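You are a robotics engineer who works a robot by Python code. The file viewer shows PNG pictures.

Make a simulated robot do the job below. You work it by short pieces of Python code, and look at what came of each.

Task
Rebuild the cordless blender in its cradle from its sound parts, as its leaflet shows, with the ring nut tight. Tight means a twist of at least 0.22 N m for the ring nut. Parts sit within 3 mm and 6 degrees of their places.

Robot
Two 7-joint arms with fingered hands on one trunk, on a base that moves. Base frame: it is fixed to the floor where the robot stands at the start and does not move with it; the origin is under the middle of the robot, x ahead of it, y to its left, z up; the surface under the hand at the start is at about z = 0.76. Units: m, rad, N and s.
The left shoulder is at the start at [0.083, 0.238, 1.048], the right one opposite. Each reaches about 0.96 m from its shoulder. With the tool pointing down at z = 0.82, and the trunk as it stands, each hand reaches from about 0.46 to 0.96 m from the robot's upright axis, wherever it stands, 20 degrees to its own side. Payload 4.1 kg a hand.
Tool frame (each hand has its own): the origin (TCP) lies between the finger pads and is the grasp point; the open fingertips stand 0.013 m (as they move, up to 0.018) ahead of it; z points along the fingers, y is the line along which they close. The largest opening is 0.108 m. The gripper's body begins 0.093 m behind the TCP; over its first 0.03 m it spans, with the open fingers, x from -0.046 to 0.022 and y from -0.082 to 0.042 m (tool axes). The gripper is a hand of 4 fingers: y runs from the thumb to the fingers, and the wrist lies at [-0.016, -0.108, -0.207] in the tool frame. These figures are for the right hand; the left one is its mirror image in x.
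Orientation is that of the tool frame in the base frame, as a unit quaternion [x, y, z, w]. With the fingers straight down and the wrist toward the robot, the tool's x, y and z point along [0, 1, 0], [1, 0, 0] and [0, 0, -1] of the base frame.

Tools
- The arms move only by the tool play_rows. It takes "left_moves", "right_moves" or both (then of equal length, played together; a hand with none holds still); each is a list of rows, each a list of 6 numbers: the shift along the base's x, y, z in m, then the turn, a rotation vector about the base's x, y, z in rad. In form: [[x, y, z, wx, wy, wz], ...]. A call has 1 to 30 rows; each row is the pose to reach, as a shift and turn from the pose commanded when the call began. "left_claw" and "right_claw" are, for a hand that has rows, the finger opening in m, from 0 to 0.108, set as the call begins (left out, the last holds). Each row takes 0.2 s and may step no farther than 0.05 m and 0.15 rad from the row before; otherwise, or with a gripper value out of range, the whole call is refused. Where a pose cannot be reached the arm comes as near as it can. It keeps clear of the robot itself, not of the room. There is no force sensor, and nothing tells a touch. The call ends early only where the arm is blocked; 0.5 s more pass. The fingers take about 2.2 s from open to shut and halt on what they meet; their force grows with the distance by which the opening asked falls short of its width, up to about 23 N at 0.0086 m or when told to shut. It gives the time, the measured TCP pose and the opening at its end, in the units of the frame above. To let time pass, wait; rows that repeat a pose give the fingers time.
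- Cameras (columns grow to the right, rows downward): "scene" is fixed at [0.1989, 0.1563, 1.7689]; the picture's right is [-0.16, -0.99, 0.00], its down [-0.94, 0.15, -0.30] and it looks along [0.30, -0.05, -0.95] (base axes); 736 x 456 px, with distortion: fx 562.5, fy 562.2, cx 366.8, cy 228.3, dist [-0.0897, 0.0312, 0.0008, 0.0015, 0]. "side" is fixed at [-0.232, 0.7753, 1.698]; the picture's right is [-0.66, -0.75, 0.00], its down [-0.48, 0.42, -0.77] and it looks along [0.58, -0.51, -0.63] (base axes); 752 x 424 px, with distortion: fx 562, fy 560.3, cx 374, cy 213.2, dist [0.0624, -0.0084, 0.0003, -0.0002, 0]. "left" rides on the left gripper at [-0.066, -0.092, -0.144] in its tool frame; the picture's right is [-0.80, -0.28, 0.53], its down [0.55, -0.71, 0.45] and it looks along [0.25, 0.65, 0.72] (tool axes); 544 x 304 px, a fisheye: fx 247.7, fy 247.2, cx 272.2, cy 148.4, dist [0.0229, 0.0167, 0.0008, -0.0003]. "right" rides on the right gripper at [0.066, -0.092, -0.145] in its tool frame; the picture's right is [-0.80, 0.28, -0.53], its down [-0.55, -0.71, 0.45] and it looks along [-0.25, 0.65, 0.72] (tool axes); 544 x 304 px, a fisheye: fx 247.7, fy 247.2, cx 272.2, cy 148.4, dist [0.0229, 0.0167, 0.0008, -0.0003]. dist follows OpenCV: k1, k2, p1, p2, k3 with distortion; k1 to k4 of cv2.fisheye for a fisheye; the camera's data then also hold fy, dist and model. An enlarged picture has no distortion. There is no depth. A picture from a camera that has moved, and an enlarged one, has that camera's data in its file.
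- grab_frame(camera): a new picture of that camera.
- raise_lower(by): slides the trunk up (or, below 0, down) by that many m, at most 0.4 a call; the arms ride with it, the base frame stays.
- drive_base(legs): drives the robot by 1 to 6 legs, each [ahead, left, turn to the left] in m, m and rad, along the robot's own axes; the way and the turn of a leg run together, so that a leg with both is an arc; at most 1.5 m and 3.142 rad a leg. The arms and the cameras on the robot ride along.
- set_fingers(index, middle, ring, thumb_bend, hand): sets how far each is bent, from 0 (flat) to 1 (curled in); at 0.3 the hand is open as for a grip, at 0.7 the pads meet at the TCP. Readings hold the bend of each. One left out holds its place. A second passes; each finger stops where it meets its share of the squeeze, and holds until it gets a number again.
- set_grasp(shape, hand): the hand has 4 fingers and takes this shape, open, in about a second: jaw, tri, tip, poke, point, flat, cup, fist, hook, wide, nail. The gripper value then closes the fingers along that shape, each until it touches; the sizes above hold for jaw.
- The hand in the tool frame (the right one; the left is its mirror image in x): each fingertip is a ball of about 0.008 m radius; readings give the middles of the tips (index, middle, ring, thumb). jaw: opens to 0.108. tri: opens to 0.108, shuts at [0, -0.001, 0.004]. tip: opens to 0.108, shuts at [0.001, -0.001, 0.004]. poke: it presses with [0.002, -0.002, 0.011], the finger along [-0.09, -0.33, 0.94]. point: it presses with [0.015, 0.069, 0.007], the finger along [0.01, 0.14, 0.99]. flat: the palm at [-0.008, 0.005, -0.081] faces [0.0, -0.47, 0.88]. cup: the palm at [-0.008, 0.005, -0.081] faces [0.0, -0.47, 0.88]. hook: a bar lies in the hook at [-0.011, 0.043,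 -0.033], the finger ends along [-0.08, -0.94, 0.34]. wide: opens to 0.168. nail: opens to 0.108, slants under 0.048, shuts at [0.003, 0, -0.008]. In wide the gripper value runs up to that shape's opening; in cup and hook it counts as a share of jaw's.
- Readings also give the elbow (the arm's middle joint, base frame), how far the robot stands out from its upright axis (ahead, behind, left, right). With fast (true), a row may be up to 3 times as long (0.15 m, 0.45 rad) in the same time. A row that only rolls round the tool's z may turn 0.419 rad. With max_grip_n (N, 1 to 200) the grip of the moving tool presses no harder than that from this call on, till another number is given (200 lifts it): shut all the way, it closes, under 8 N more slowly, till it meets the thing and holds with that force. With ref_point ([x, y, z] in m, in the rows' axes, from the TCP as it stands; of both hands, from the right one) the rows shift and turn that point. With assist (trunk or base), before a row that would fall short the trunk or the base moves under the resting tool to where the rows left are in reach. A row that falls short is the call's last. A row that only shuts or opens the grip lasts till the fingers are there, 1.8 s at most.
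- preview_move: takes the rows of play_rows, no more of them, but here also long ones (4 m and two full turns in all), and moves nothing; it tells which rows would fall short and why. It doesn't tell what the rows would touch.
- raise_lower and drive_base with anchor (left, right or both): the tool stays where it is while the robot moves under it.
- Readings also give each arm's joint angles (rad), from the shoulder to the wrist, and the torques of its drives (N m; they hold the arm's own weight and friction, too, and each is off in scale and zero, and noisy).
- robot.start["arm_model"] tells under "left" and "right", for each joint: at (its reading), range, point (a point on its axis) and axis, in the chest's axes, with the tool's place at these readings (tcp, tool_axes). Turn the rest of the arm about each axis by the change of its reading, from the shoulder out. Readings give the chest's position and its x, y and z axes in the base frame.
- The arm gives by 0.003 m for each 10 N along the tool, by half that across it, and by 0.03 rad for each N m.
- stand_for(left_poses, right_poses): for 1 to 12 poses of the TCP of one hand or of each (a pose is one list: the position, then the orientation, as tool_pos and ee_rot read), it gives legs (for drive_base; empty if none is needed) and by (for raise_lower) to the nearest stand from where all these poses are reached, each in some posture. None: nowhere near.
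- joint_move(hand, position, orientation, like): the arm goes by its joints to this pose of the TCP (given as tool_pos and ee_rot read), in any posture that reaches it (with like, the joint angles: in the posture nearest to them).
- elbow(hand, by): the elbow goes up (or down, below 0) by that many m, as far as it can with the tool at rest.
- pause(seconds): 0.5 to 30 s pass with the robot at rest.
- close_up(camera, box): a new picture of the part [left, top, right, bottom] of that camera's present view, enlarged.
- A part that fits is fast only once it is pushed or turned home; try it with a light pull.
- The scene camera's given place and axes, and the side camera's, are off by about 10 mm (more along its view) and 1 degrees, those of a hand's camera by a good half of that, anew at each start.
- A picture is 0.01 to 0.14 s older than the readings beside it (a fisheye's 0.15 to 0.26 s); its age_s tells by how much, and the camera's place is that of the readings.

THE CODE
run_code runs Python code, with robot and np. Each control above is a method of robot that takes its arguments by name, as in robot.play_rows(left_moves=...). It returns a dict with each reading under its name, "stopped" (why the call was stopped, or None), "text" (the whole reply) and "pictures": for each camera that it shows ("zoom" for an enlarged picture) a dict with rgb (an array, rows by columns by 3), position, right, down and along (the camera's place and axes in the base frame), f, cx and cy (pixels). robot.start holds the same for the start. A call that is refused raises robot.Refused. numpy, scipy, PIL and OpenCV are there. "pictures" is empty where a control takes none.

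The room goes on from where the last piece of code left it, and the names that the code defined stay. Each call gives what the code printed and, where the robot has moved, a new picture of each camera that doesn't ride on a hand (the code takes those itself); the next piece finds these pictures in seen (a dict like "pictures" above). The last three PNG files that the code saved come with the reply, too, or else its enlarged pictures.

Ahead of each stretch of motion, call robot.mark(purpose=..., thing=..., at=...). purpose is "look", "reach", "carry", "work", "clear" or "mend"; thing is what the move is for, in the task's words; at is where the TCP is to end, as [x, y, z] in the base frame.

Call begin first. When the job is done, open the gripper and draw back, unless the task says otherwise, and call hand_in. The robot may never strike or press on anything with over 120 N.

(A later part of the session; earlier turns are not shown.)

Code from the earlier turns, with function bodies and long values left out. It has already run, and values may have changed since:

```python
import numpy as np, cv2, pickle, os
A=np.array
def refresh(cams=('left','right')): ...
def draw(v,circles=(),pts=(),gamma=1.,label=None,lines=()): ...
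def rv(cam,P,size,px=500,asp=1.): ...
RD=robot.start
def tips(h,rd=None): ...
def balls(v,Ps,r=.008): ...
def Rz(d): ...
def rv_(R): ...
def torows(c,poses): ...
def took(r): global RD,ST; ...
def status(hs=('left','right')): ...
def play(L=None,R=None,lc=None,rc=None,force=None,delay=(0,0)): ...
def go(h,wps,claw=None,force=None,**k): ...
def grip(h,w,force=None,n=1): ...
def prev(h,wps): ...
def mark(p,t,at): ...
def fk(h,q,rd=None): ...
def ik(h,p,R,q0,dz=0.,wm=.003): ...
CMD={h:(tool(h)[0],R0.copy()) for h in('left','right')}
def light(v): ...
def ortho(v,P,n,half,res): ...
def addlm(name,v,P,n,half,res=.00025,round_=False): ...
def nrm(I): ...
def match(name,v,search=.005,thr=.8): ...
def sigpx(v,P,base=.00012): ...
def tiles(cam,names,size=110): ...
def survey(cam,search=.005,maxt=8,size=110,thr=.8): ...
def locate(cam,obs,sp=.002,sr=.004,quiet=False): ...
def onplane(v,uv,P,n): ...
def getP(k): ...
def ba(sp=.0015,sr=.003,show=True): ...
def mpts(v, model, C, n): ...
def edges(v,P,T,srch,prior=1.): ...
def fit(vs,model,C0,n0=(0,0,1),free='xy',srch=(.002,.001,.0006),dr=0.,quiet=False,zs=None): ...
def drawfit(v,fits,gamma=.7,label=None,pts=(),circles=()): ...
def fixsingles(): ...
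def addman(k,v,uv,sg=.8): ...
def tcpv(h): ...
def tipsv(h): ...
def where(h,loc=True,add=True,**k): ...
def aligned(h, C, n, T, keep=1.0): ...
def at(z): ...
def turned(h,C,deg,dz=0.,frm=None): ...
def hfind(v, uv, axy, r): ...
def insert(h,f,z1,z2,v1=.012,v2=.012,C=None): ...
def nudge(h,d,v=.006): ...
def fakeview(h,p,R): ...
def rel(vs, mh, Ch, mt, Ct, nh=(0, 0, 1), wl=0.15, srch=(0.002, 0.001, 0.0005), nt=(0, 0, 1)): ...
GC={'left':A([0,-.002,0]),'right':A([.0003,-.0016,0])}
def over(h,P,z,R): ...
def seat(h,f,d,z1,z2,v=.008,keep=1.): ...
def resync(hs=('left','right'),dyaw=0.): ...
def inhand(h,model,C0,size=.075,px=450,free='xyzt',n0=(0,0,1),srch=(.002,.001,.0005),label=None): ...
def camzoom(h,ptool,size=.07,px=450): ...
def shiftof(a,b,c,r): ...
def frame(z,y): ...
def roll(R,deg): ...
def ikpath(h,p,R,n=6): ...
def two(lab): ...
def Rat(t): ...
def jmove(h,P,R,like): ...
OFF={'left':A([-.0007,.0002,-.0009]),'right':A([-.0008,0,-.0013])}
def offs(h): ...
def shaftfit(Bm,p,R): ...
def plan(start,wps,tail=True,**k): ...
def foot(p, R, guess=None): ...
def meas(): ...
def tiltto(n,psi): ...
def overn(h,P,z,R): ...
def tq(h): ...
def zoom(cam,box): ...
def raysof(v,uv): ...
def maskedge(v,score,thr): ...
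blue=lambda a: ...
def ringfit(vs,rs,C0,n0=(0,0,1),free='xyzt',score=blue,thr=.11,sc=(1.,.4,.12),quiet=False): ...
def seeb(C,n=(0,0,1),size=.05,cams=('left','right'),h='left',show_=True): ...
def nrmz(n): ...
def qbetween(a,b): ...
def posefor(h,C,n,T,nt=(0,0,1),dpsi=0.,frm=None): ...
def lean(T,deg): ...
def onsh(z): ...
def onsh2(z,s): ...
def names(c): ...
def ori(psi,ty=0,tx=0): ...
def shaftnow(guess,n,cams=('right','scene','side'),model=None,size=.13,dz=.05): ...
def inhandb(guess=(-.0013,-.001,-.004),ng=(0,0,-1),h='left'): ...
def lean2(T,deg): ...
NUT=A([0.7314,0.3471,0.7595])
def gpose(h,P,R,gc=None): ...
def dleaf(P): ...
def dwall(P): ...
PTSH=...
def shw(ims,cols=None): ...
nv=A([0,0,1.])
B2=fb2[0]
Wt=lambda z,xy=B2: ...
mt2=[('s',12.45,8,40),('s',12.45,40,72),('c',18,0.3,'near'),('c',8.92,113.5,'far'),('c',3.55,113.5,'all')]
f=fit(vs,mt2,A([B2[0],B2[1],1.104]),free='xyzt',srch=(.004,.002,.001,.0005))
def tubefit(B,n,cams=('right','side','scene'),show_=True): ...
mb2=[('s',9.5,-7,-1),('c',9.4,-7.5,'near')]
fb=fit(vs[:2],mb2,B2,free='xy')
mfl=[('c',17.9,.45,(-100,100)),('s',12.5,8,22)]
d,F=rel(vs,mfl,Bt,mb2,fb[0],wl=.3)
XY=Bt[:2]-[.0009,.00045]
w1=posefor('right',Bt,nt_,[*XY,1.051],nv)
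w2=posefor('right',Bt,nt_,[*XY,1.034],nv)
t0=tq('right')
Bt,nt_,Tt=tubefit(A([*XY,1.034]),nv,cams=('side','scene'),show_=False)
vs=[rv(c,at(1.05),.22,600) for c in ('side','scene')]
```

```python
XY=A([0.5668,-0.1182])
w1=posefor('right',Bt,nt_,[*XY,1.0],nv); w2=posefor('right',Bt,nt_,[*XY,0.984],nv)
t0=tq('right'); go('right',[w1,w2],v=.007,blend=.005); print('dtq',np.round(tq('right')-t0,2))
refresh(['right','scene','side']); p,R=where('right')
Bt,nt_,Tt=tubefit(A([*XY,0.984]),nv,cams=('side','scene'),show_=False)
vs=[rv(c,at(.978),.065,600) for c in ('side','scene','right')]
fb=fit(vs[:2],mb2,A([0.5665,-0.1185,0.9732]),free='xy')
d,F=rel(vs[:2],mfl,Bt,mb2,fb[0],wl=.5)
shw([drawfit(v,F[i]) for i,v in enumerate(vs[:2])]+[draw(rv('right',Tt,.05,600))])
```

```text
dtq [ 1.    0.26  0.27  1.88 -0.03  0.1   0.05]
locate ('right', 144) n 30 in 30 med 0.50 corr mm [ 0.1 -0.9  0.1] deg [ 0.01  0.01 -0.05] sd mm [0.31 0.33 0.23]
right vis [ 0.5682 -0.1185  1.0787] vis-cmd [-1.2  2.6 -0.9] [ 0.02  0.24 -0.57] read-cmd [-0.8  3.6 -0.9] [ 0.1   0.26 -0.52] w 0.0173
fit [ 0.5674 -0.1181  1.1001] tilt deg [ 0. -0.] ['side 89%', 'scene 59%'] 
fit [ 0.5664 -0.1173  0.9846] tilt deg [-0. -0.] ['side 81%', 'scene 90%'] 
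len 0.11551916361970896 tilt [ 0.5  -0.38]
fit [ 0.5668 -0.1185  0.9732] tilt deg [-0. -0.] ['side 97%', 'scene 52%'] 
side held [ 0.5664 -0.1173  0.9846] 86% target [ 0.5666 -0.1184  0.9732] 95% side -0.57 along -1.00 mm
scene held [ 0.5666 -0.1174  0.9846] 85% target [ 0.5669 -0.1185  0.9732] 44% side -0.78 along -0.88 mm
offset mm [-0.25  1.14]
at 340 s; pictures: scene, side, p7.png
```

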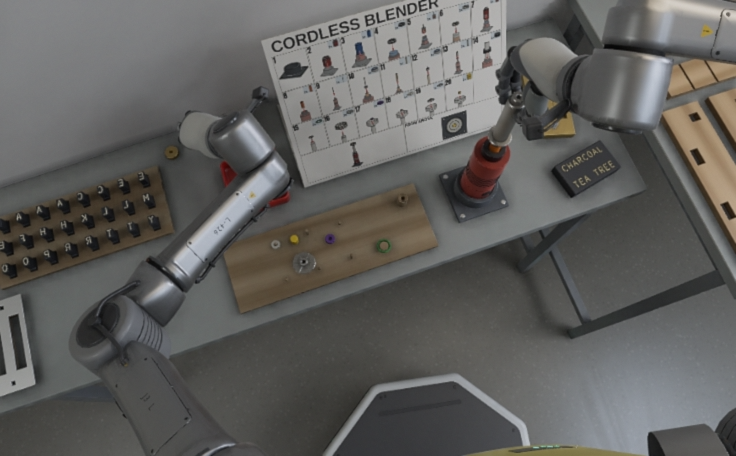

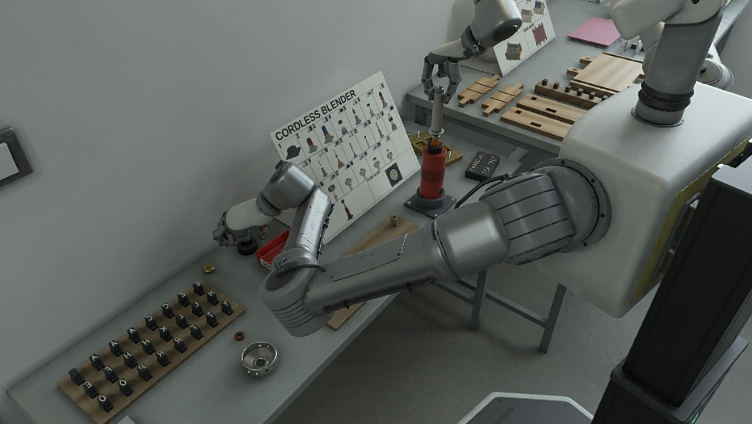

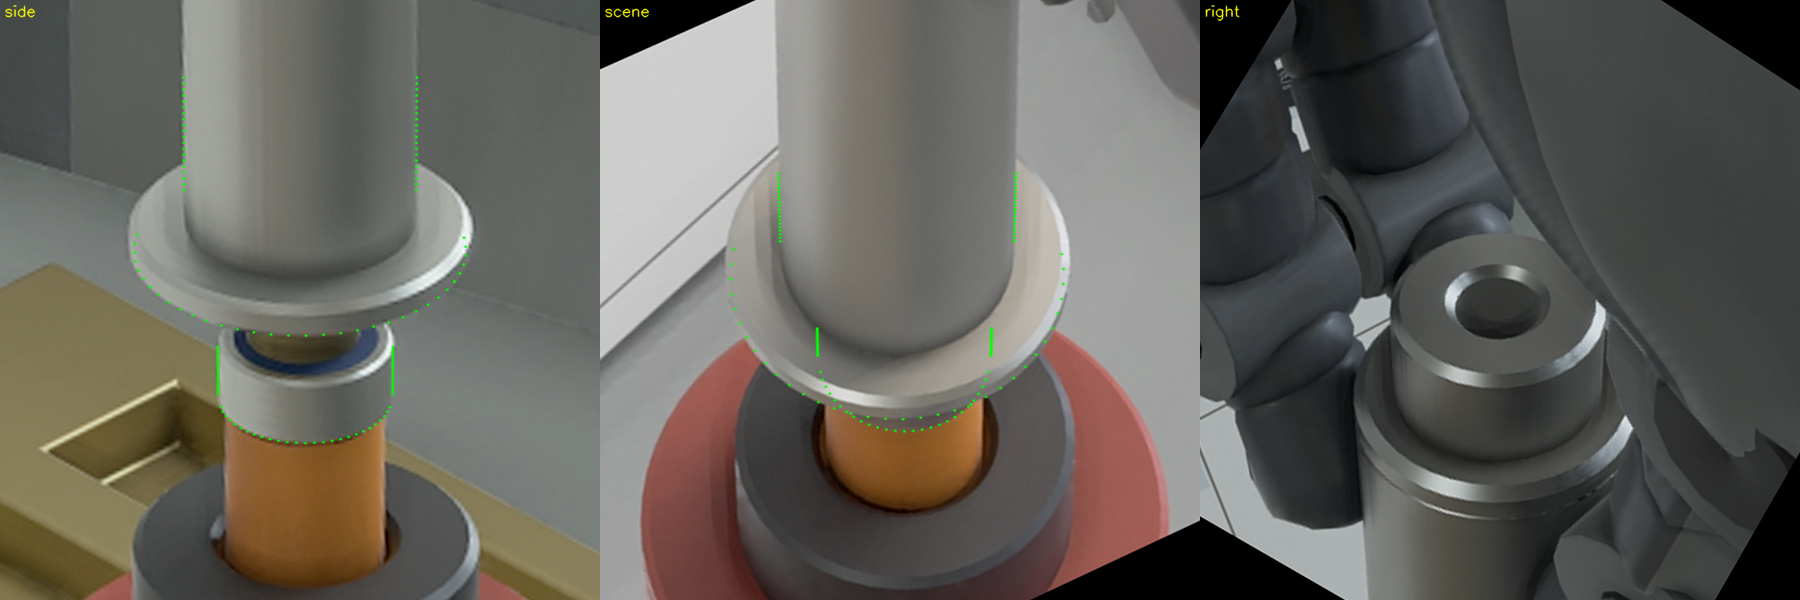

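```python
XY=Bt[:2]-[-.0002,.001]
w1=posefor('right',Bt,nt_,[*XY,.979],nv); w2=posefor('right',Bt,nt_,[*XY,.958],nv)
t0=tq('right'); go('right',[w1,w2],v=.004,blend=.001); print('dtq',np.round(tq('right')-t0,2))
refresh(['right','scene','side']); p,R=where('right')
Bt,nt_,Tt=tubefit(A([*XY,0.958]),nv,cams=('side','scene'),show_=False)
vs=[rv(c,at(.955),.075,600) for c in ('side','scene')]
shw([draw(v) for i,v in enumerate(vs[:2])]+[draw(rv('right',Tt,.05,600))])
```

```text
dtq [-0.07 -0.07 -0.6   0.4   0.03 -0.01 -0.1 ]
locate ('right', 145) n 30 in 30 med 0.36 corr mm [ 0.5 -0.2 -0.9] deg [ 0.14 -0.02  0.12] sd mm [0.26 0.17 0.15]
right vis [ 0.5673 -0.1194  1.0511] vis-cmd [-1.5  2.1 -1.9] [-0.17  0.15 -0.52] read-cmd [-1.2  3.6 -1.1] [-0.12  0.21 -0.53] w 0.0164
fit [ 0.5656 -0.1184  1.0726] tilt deg [0. 0.] ['side 78%', 'scene 53%'] 
fit [ 0.5666 -0.1189  0.9568] tilt deg [0. 0.] ['side 78%', 'scene 87%'] 
len 0.1158828236383565 tilt [-0.51  0.22]
at 342 s; pictures: scene, side, p8.png
```

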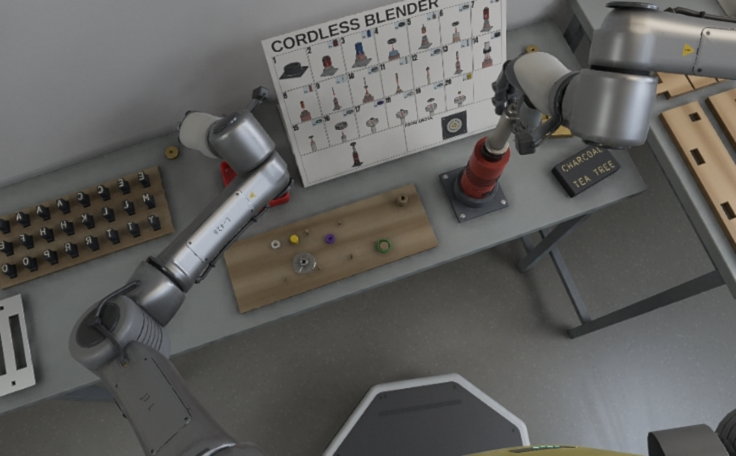

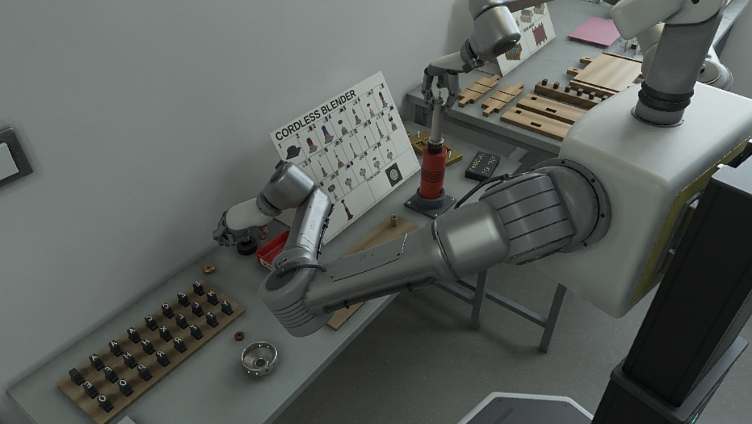

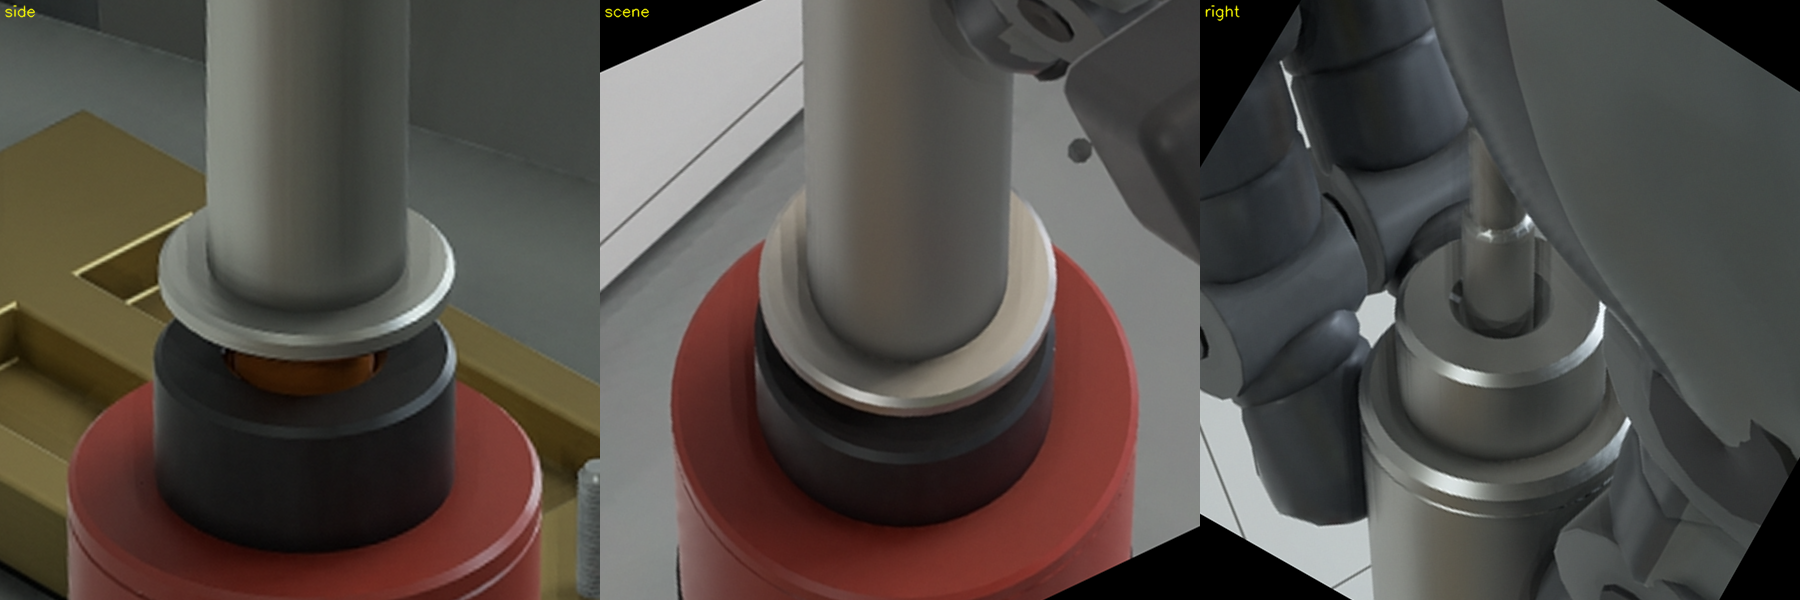

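```python
XY=A([0.5669,-0.1186])
w2=posefor('right',Bt,nt_,[*XY,.9450],nv)
t0=tq('right'); go('right',[w2],v=.003); print('dtq',np.round(tq('right')-t0,2))
refresh(['right','scene','side']); p,R=where('right')
Bt,nt_,Tt=tubefit(A([*XY,0.947]),nv,cams=('side','scene'),show_=False)
vs=[rv(c,at(.947),.075,600) for c in ('side','scene')]
shw([draw(v) for i,v in enumerate(vs[:2])]+[draw(rv('right',Tt,.05,600))])
```

```text
dtq [-1.43 -0.36 -1.25 -0.49  0.19  0.11 -0.02]
locate ('right', 146) n 30 in 30 med 0.45 corr mm [-0.1 -0.4 -1.1] deg [ 0.16 -0.   -0.09] sd mm [0.25 0.16 0.15]
right vis [ 0.5684 -0.1198  1.0413] vis-cmd [-1.5  1.8  0.1] [ 0.17  0.07 -0.52] read-cmd [-0.3  1.8  1.2] [ 0.1   0.23 -0.45] w 0.0159
fit [ 0.567  -0.119   1.0634] tilt deg [0. 0.] ['side 81%', 'scene 57%'] 
fit [ 0.5668 -0.1188  0.9475] tilt deg [-0. -0.] ['side 83%', 'scene 87%'] 
len 0.11592906596159538 tilt [ 0.13 -0.1 ]
at 344 s; pictures: scene, side, p9.png
```

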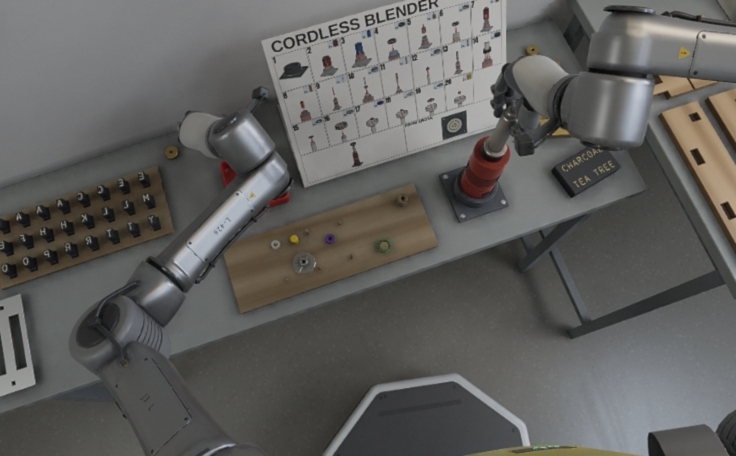

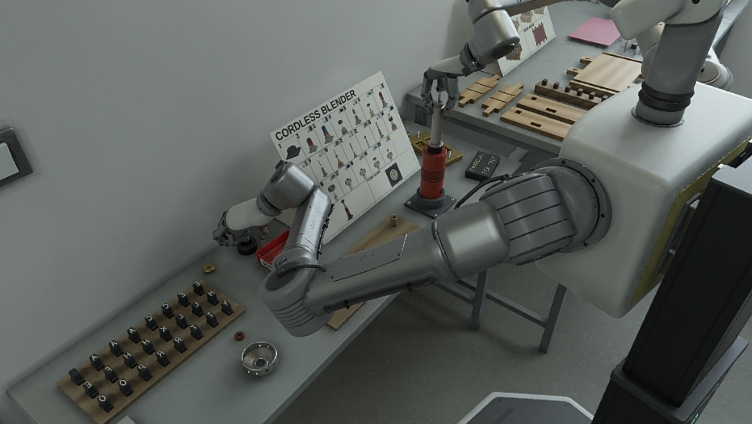

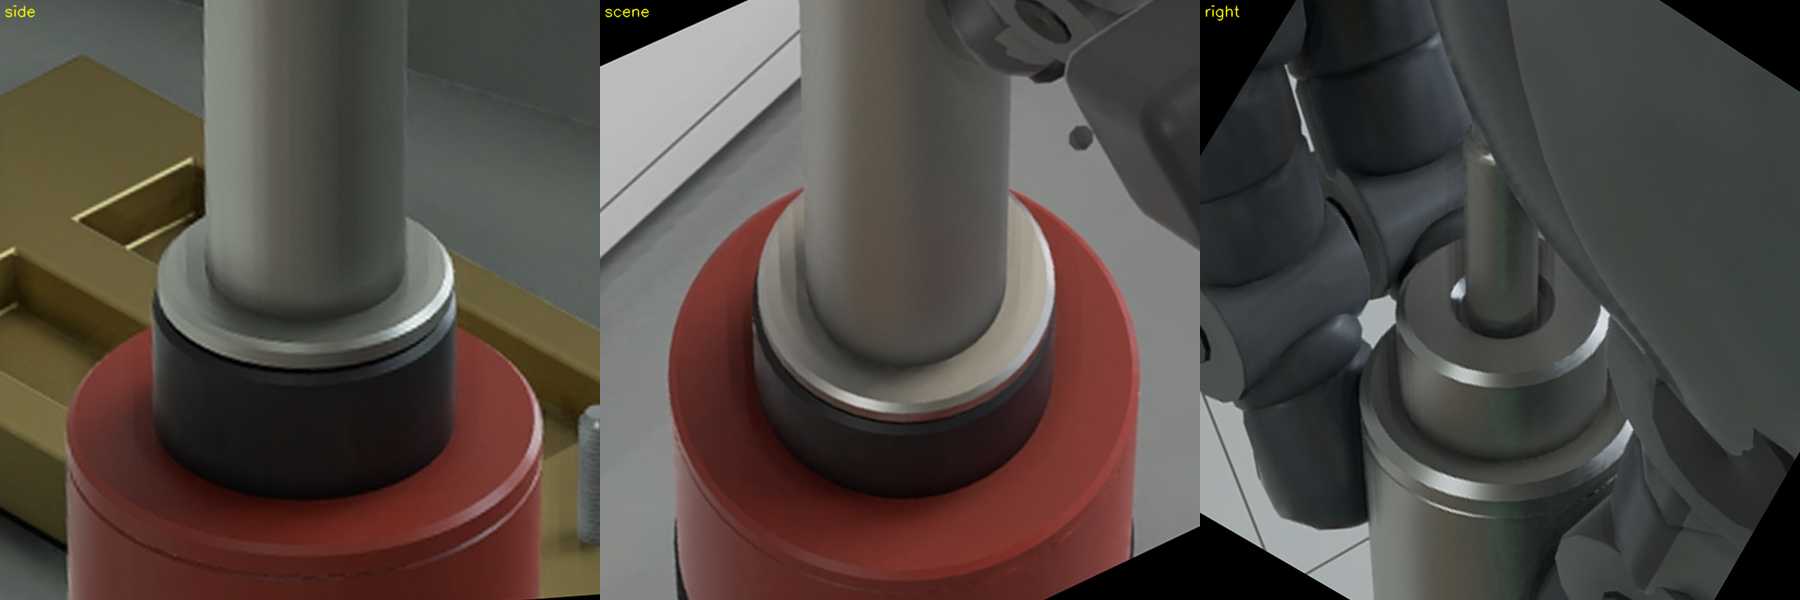

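```python
refresh(['left']); p,R=where('left')
mnut=[('c',23.93,19.0,'far'),('c',13.1,19.0,'all'),('c',23.9,0.3,'near'),('s',24,2,17)]
vs=[rv(c,NUT+[0,0,.02],.12,700) for c in ('left','side')]
f=fit(vs[:1],mnut,NUT,free='xyz'); print('grip pt in tool after 24 down',np.round((f[0]+[0,0,.0142+.024]-p)@R*1e3,1),np.round(A(RD['left_fingertips'])*1e3,1).tolist())
print('tips z over table at the end',np.round((tipsv('left')[:,2]-.024-f[0][2])*1e3,1))
shw([drawfit(v,[f],gamma=.55) for v in vs])
for psi in (10,0,-15,-30):
    print(psi,ikpath('right',at(.875),ori(psi,70),n=12))
```

```text
few landmarks 0
left vis [0.7299 0.3503 0.8022] vis-cmd [-2.4  1.4 -0.3] [ 0.29 -0.23 -0.66] read-cmd [-0.7 -0.  -0.2] [ 0.3  -0.19 -0.59] w 0.0633
fit [0.7308 0.3457 0.7608] tilt deg [-0.  0.] ['left 74%'] 
grip pt in tool after 24 down [-1.7 -3.9  3.7] [[-8.4, 38.5, 4.1], [8.8, 38.9, 4.0], [27.4, -6.8, -59.0], [4.5, -40.2, 2.9]]
tips z over table at the end [17.4 12.5 65.4 11.7]
10 (array([ 0.1941,  0.4183, -0.0927,  1.5422, -1.5701,  1.0056, -3.002 ]), (np.float64(0.007347595791320598), np.float64(1.850564146366196e-11)))
0 (array([ 0.9957,  1.1289, -1.6316,  1.6794, -1.9231, -0.3832, -1.7088]), (np.float64(7.813641950872005e-06), np.float64(0.4700077011775967)))
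-15 (array([ 0.1462,  0.7465, -0.4307,  1.8315, -2.117 ,  0.3274, -2.0869]), (np.float64(1.650735689429609e-05), np.float64(0.41877443986588947)))
-30 (array([-0.082 ,  0.1796, -0.0103,  1.9759, -2.463 ,  0.6673, -2.2702]), (np.float64(4.112790715817774e-05), np.float64(0.28620843287420605)))
at 344 s; pictures: p10.png
```

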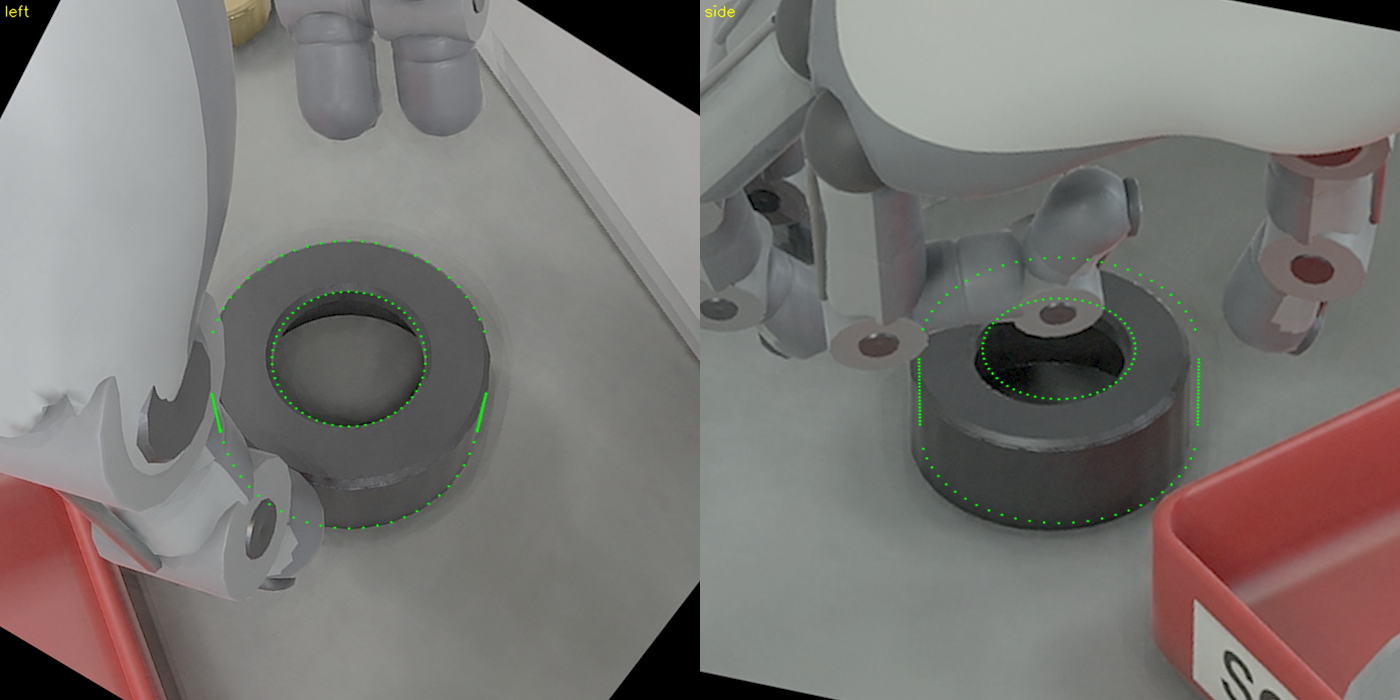

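```python
GC['left']=A([0.0008,-0.0021,0.004])
pc,Rc=CMD['left']; Pn=pc+(f[0]+[0,0,.0142]-p)     # nut's grip point in the command frame
Rn2=ori(69,-17,-2)
WN=(Pn+[0,0,-.0005]-Rn2@GC['left'],Rn2)
wl=[(WN[0]+[0,0,.016],Rn2),WN]
AXY=A([0.5669,-0.1186])
OFF['right']=A([-0.0012,0.0018,-0.001])
pr_,Rr_=CMD['right']; dxr=-nrmz(Rr_[:,0]*[1,1,0])
RH=ori(-3,70); WH=gpose('right',at(.875),RH,gc=[-.001,-.001,.003])
wr=[(pr_+dxr*.035+[0,0,.005],Rr_),(A([0.572,-0.205,0.99]),ori(3,35)),(WH[0]-RH[:,2]*.075,RH),(WH[0]-RH[:,2]*.03,RH),WH]
prev('left',wl); prev('right',wr)
L=plan(CMD['right'],wr,v=.025,w=.11,blend=.02); print(len(L))
q=A(RD['right_joint angles'])
for x in L[::2]:
    q,e=ik('right',x[0],x[1],q); tipz=[(x[0]+x[1]@A(t)) for t in ([.009,.055,.004],[-.01,.055,.004],[-.006,-.055,.002])]
    print(np.round(x[0],3),np.round(q,2),np.round([np.linalg.norm(t[:2]-AXY) for t in tipz],3))
```

```text
every row is in reach
left fingertips at the last pose, as now bent (base frame): [[0.756, 0.38, 0.779], [0.74, 0.386, 0.773], [0.689, 0.354, 0.827], [0.716, 0.311, 0.773]]
every row is in reach
right fingertips at the last pose, as now bent (base frame): [[0.581, -0.115, 0.885], [0.581, -0.122, 0.866], [0.56, -0.197, 0.876], [0.549, -0.118, 0.875]]
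20
Traceback (most recent call last):
  File "code177", line 15, in <module>
    q,e=ik('right',x[0],x[1],q); tipz=[(x[0]+x[1]@A(t)) for t in ([.009,.055,.004],[-.01,.055,.004],[-.006,-.055,.002])]
    ^^^
ValueError: too many values to unpack (expected 2)
at 344 s; pictures: scene, side
```

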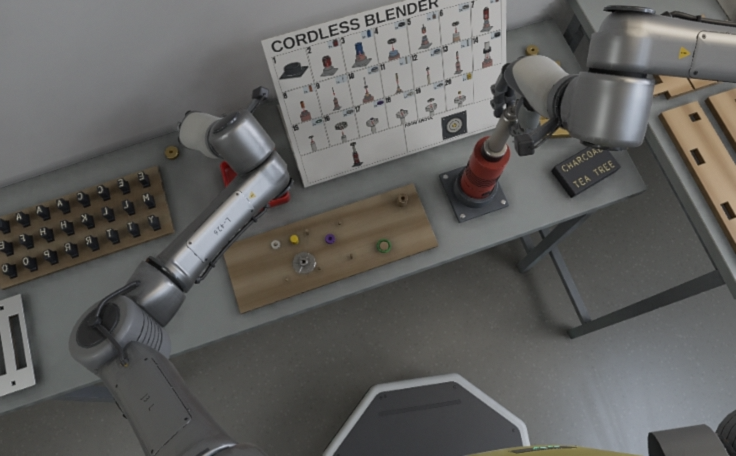

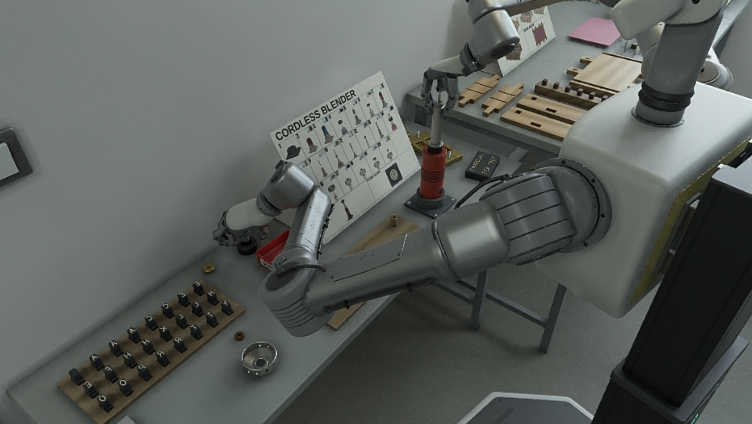

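```python
def dstack(P):
    r=np.linalg.norm(P[:2]-AXY); z=P[2]
    return min(np.hypot(max(r-rr,0),max(z-zz,0)) for rr,zz in ((.039,.795),(.030,.930),(.019,.951),(.0125,1.054),(.009,1.064),(.003,1.093)))
q=A(RD['right_joint angles'])
HP=[[.009,.05,.004],[-.01,.05,.004],[-.006,-.05,.002],[.014,.04,-.075],[.013,0,-.085],[.013,-.03,-.07],[-.027,.02,-.04],[.069,-.099,-.153]]
for x in L[::2]+L[-1:]:
    q=ik('right',x[0],x[1],q)[0]
    print(np.round(x[0],3),np.round(q,2),np.round([dstack(x[0]+x[1]@A(t))*1e3 for t in HP]))
```

```text
[ 0.572 -0.131  1.043] [ 1.7   1.13 -1.53  2.03 -1.98  1.09 -1.88] [ 40.  45.  38.  45.  34.  33.  41. 150.]
[ 0.575 -0.164  1.038] [ 1.62  1.25 -1.51  2.02 -1.95  0.96 -1.95] [ 51.  63.  58.  56.  48.  49.  70. 141.]
[ 0.574 -0.18   1.019] [ 1.47  1.35 -1.46  2.01 -1.89  0.76 -1.98] [ 60.  74.  71.  77.  72.  72.  89. 140.]
[ 0.573 -0.196  1.   ] [ 1.32  1.42 -1.45  1.96 -1.76  0.51 -2.07] [ 72.  86.  83.  98.  98.  93. 110. 151.]
[ 0.571 -0.203  0.977] [ 0.98  1.43 -1.22  1.9  -1.55  0.35 -2.29] [ 77.  82.  82. 117. 117. 111. 119. 167.]
[ 0.569 -0.199  0.948] [ 0.36  1.14 -0.52  1.83 -1.54  0.53 -2.53] [ 63.  69.  67. 125. 127. 119. 103. 179.]
[ 0.566 -0.195  0.919] [ 0.13  0.73 -0.15  1.73 -1.56  0.76 -2.77] [ 57.  64.  61. 119. 123. 111.  97. 195.]
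[ 0.567 -0.168  0.895] [ 0.09  0.54 -0.1   1.68 -1.56  0.78 -2.86] [ 38.  42.  39.  93.  95.  85.  69. 183.]
[ 0.569 -0.131  0.881] [ 0.12  0.58 -0.25  1.68 -1.57  0.63 -2.83] [ 23.  24.  19.  58.  57.  48.  33. 150.]
[ 0.569 -0.123  0.878] [ 0.13  0.59 -0.28  1.68 -1.57  0.6  -2.82] [ 22.  22.  18.  52.  50.  41.  26. 143.]
[ 0.569 -0.123  0.878] [ 0.13  0.59 -0.28  1.68 -1.57  0.6  -2.82] [ 22.  22.  18.  52.  50.  41.  26. 143.]
at 344 s; pictures: none, as the robot has not moved
```

```python
mark('reach','ring nut',WN[0])
Lr=[CMD['right']]*3+L
Ll=plan(CMD['left'],wl,v=.005)
play(Ll,Lr,lc=0.058,rc=0.085)
status()
refresh(['left','right','scene','side']); p,R=tcpv('left')
vs=[rv(c,NUT+[0,0,.015],.12,700) for c in ('left','side')]
f=fit(vs[:1],mnut,f[0],free='xyz'); print('grip pt in tool',np.round((f[0]+[0,0,.0142]-p)@R*1e3,1),np.round(A(RD['left_fingertips'])*1e3,1).tolist())
print('tips z over table',np.round((tipsv('left')[:,2]-f[0][2])*1e3,1))
pr_,Rr_=where('right')
shw([drawfit(v,[f],gamma=.55) for v in vs]+[draw(rv('right',at(.90),.2,700))])
```

```text
left pos [0.7323 0.3474 0.7783] err mm [-1.2  1.2 -0.6] rot err deg [ 0.48 -0.05 -0.92] w 0.0571 q [ 0.71  0.71 -0.96  1.45  0.26 -1.47  2.15]
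right pos [ 0.5673 -0.1212  0.8764] err mm [-1.7  1.7 -1.6] rot err deg [-0.15  0.77  0.07] w 0.0852 q [ 0.21  0.8  -0.55  1.7  -1.34  0.35 -2.85]
fit [0.7319 0.3459 0.7599] tilt deg [-0. -0.] ['left 74%'] 
grip pt in tool [-0.1 -1.7  3.3] [[-8.6, 35.7, 4.4], [8.4, 35.9, 3.5], [26.6, -7.0, -59.7], [4.1, -37.5, 2.8]]
tips z over table [17.  13.  66.5 12.1]
locate ('right', 147) n 19 in 19 med 0.34 corr mm [ 0.  -0.9 -0.6] deg [ 0.15 -0.01  0.04] sd mm [0.31 0.21 0.46]
right vis [ 0.5667 -0.1218  0.8755] vis-cmd [-2.2  1.1 -2.5] [-0.01  0.65  0.09] read-cmd [-1.7  1.7 -1.6] [-0.15  0.77  0.07] w 0.0852
at 349 s; pictures: scene, side, p11.png
```

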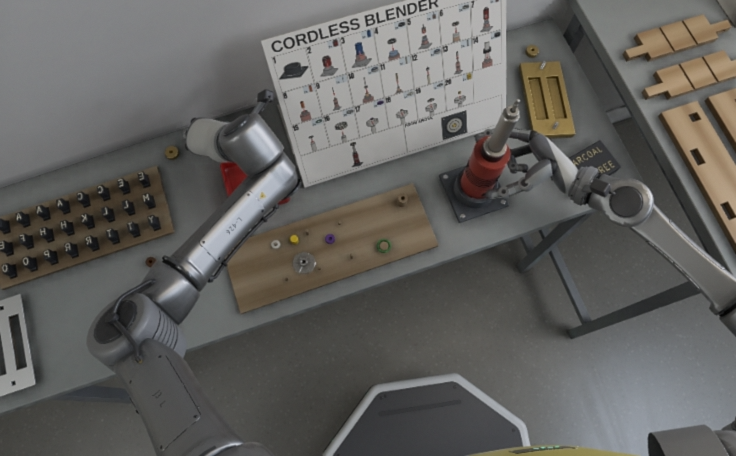

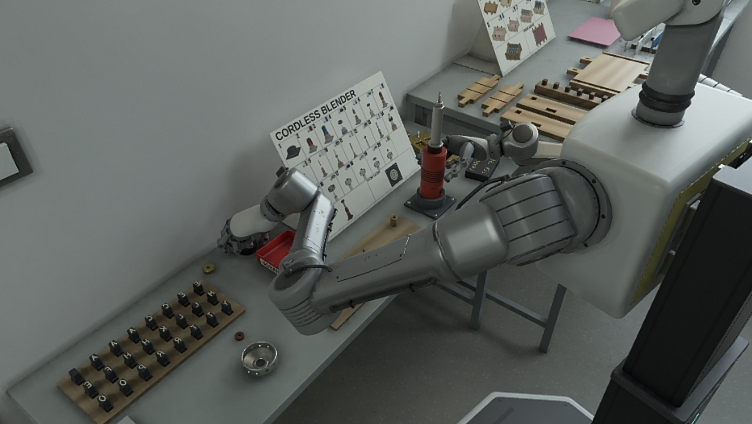

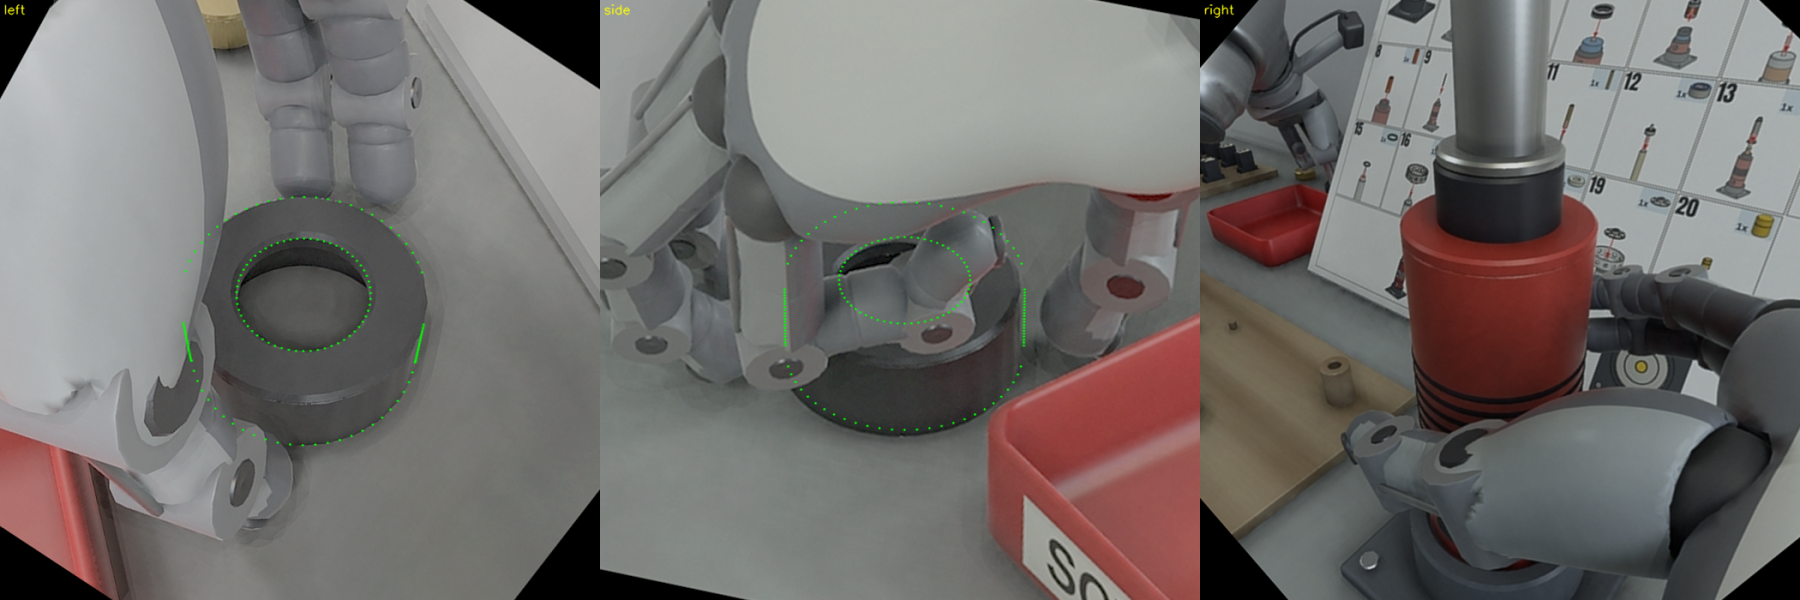

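```python
pc,Rc=CMD['left']; e=Rc@A([-.0007,.0003,0]); e[2]=-.001
play([(pc+e*s,Rc) for s in (.5,1,1,1,1,1,1)],None,lc=0.0,force=7)
mark('carry','ring nut',at(.955))
nudge('left',[0,0,.014],v=.006)
refresh(['left','scene','side']); p,R=tcpv('left')
vs=[rv(c,NUT+[0,0,.028],.10,700) for c in ('left','side')]
f=fit(vs[:1],mnut,f[0]+[0,0,.013],free='xyzt'); print('grip pt in tool',np.round((f[0]+f[1]*.0142-p)@R*1e3,1),np.round(np.degrees(np.arcsin((f[1]@R)[:2])),1),RD['left_width'],np.round(A(RD['left_fingertips'])*1e3,1).tolist())
print('tips over nut bottom',np.round((tipsv('left')-f[0])@f[1]*1e3,1))
shw([drawfit(v,[f],gamma=.55) for v in vs])
```

```text
fit [0.7334 0.344  0.7732] tilt deg [-1.85  1.  ] ['left 79%'] 
grip pt in tool [-0.8 -2.6  3.3] [-14.7   2.6] 0.0419 [[-10.2, 27.3, 3.9], [8.9, 26.3, 4.2], [27.2, -3.7, -71.7], [3.1, -30.8, 3.0]]
tips over nut bottom [17.4 12.2 79.5 12.2]
at 353 s; pictures: scene, side, p12.png
```

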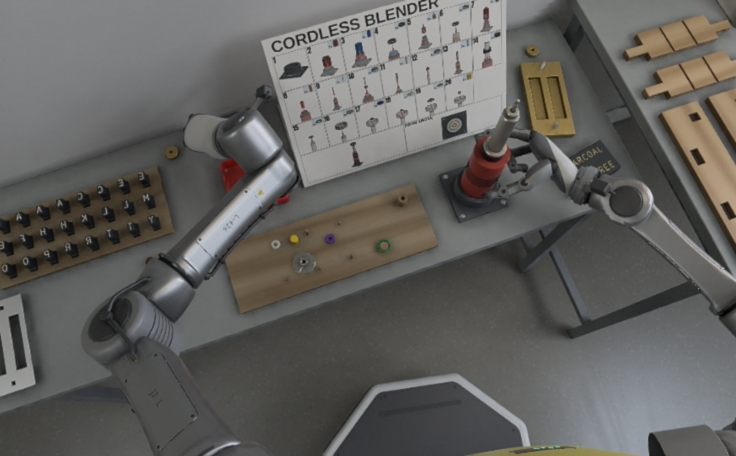

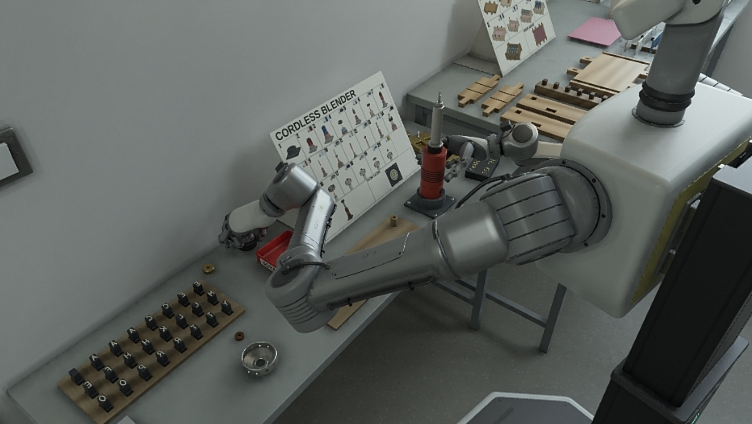

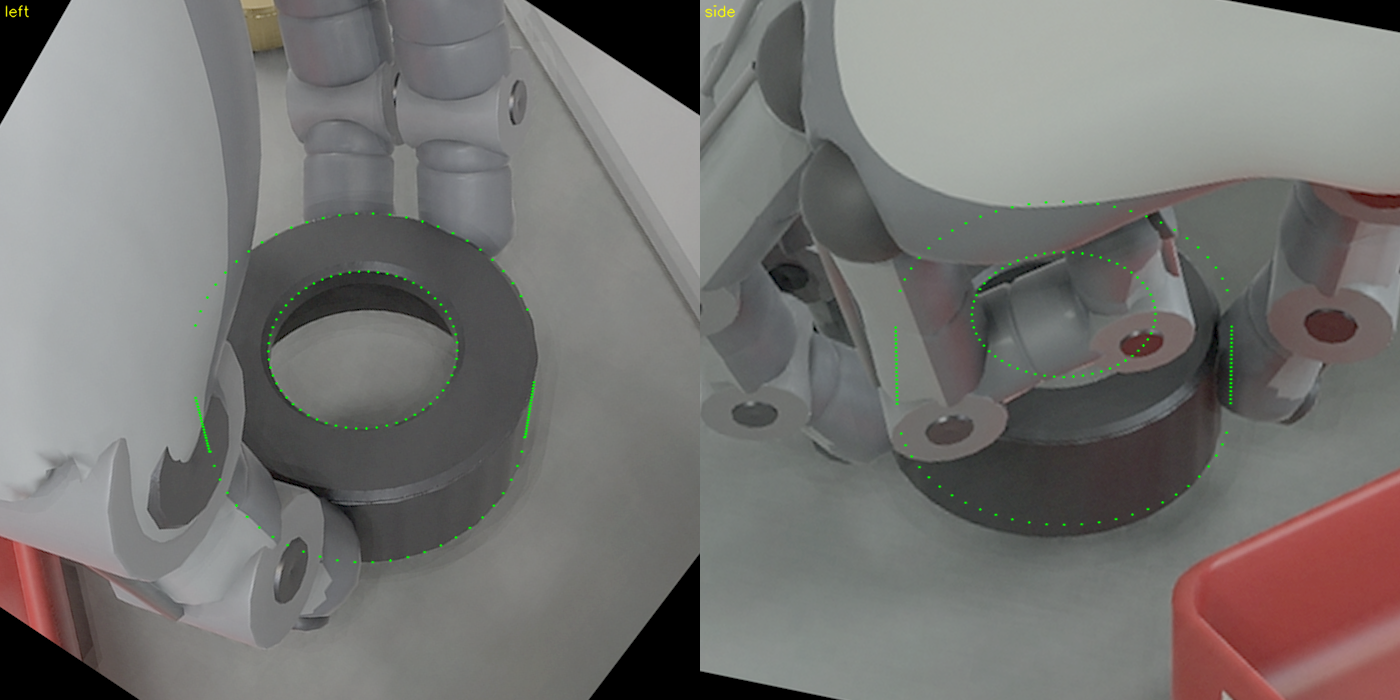

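```python
FN=f; INN=((f[0]-p)@R,f[1]@R)
mark('reach','upper housing',CMD['right'][0])
pc,Rc=CMD['right']; e=Rc[:,1]*.001+[0,.001,0]
t0=tq('right')
play(None,[(pc+e*s,Rc) for s in (.5,1,1,1,1,1,1)],rc=0.0,force=200)
print('dtq',np.round(tq('right')-t0,2),RD['right_width'],np.round(A(RD['right_fingertips'])*1e3,1).tolist())
refresh(['left','right','scene','side']); p,R=tcpv('left')
vs=[rv(c,NUT+[0,0,.028],.10,700) for c in ('left',)]
f=fit(vs[:1],mnut,p+R@INN[0],R@INN[1],free='xyzt'); print('grip pt in tool',np.round((f[0]+f[1]*.0142-p)@R*1e3,1),np.round(np.degrees(np.arcsin((f[1]@R)[:2])),1),RD['left_width'])
Bt,nt_,Tt=tubefit(A([*AXY,0.9475]),nv,cams=('side','scene'),show_=False)
shw([drawfit(vs[0],[f],gamma=.55),draw(rv('right',at(.90),.2,700)),draw(rv('scene',at(.88),.2,700))])
```

```text
dtq [ 1.55  0.07  0.09 -0.39 -0.16 -0.25  0.16] 0.05 [[10.3, 32.2, 4.4], [-8.3, 34.7, 4.5], [-26.4, -3.8, -71.1], [-3.5, -36.5, 2.2]]
fit [0.7334 0.344  0.7729] tilt deg [-2.15  0.5 ] ['left 75%'] 
grip pt in tool [-0.7 -2.7  3.5] [-14.6   2. ] 0.0414
fit [ 0.5674 -0.1186  1.0637] tilt deg [-0. -0.] ['side 79%', 'scene 76%'] 
fit [ 0.567  -0.1184  0.9478] tilt deg [0. 0.] ['side 86%', 'scene 86%'] 
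len 0.11597371559408773 tilt [ 0.18 -0.13]
at 357 s; pictures: scene, side, p13.png
```

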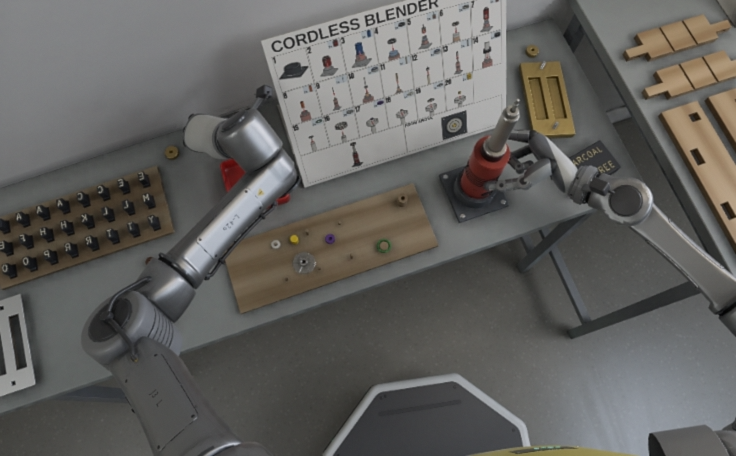

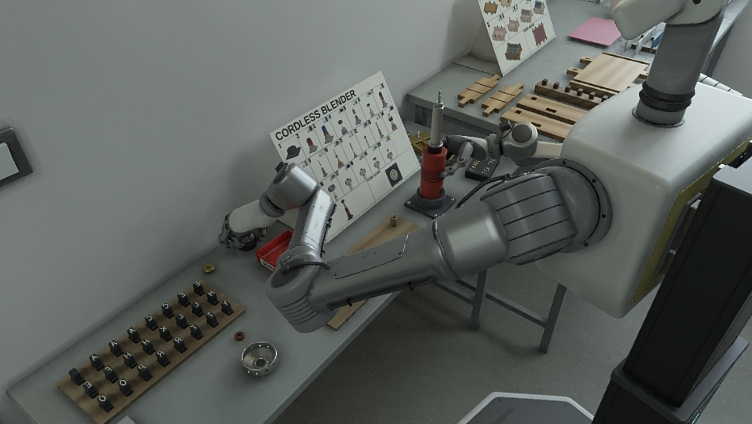

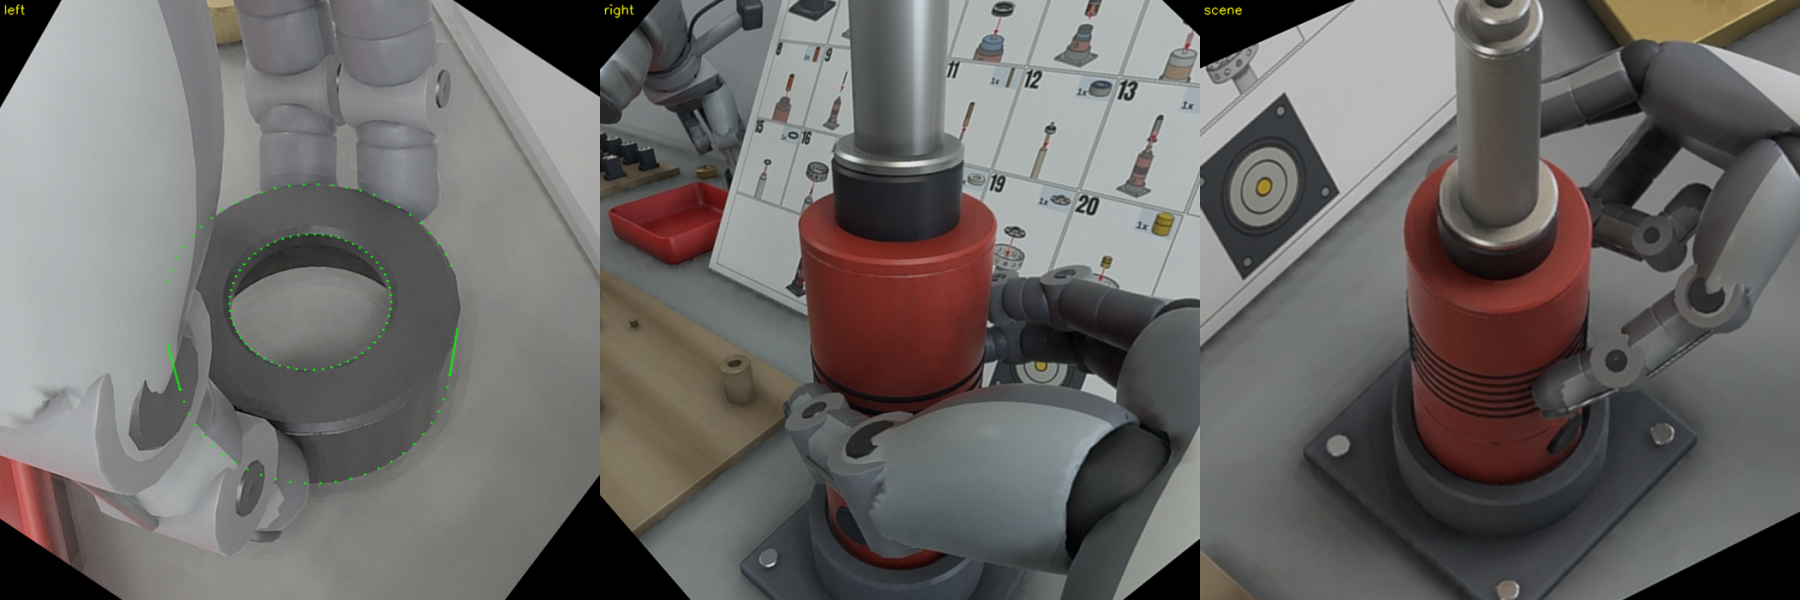

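```python
INN=((f[0]-p)@R,f[1]@R); pc,Rc=CMD['left']; OFF['left']=A([-.0008,.0004,-.001])
Cn=pc+offs('left')+Rc@INN[0]; nn=Rc@INN[1]
Wn=lambda P,dpsi:posefor('left',Cn,nn,P,nv,dpsi=dpsi)
wps=[(pc+[-.004,.004,.04],Rc),(pc+[-.035,.02,.12],Rc),Wn([0.60,0.20,1.03],-30),Wn([0.572,-0.06,1.13],-52),Wn(at(1.122),-54),Wn(at(1.10),-54),Wn(at(1.072),-54)]
prev('left',wps)
L=plan(CMD['left'],wps,v=.032,blend=.025)
for k,q in PTSH.items(): print(k,'leaf %.3f wall %.3f stack %.3f'%(min(dleaf(p+R@A(q)) for p,R in L),min(dwall(p+R@A(q)) for p,R in L),min(dstack(p+R@A(q)) for p,R in L)))
print([np.round(x[0]+x[1]@INN[0]-at(0),3).tolist() for x in L[-10:]])
```

```text
every row is in reach
left fingertips at the last pose, as now bent (base frame): [[0.597, -0.12, 1.09], [0.592, -0.102, 1.085], [0.55, -0.076, 1.152], [0.538, -0.123, 1.085]]
cam leaf 0.025 wall 0.099 stack 0.190
wrist leaf 0.119 wall 0.187 stack 0.229
idx leaf 0.107 wall 0.033 stack 0.053
ringk leaf 0.176 wall 0.089 stack 0.089
thumb leaf 0.097 wall 0.093 stack 0.048
[[0.014, 0.14, 1.099], [0.011, 0.111, 1.11], [0.008, 0.081, 1.122], [0.005, 0.051, 1.13], [0.002, 0.019, 1.126], [0.0, -0.001, 1.108], [0.0, -0.001, 1.084], [0.0, -0.001, 1.073], [0.0, -0.001, 1.073], [0.0, -0.001, 1.073]]
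at 357 s; pictures: scene, side
```

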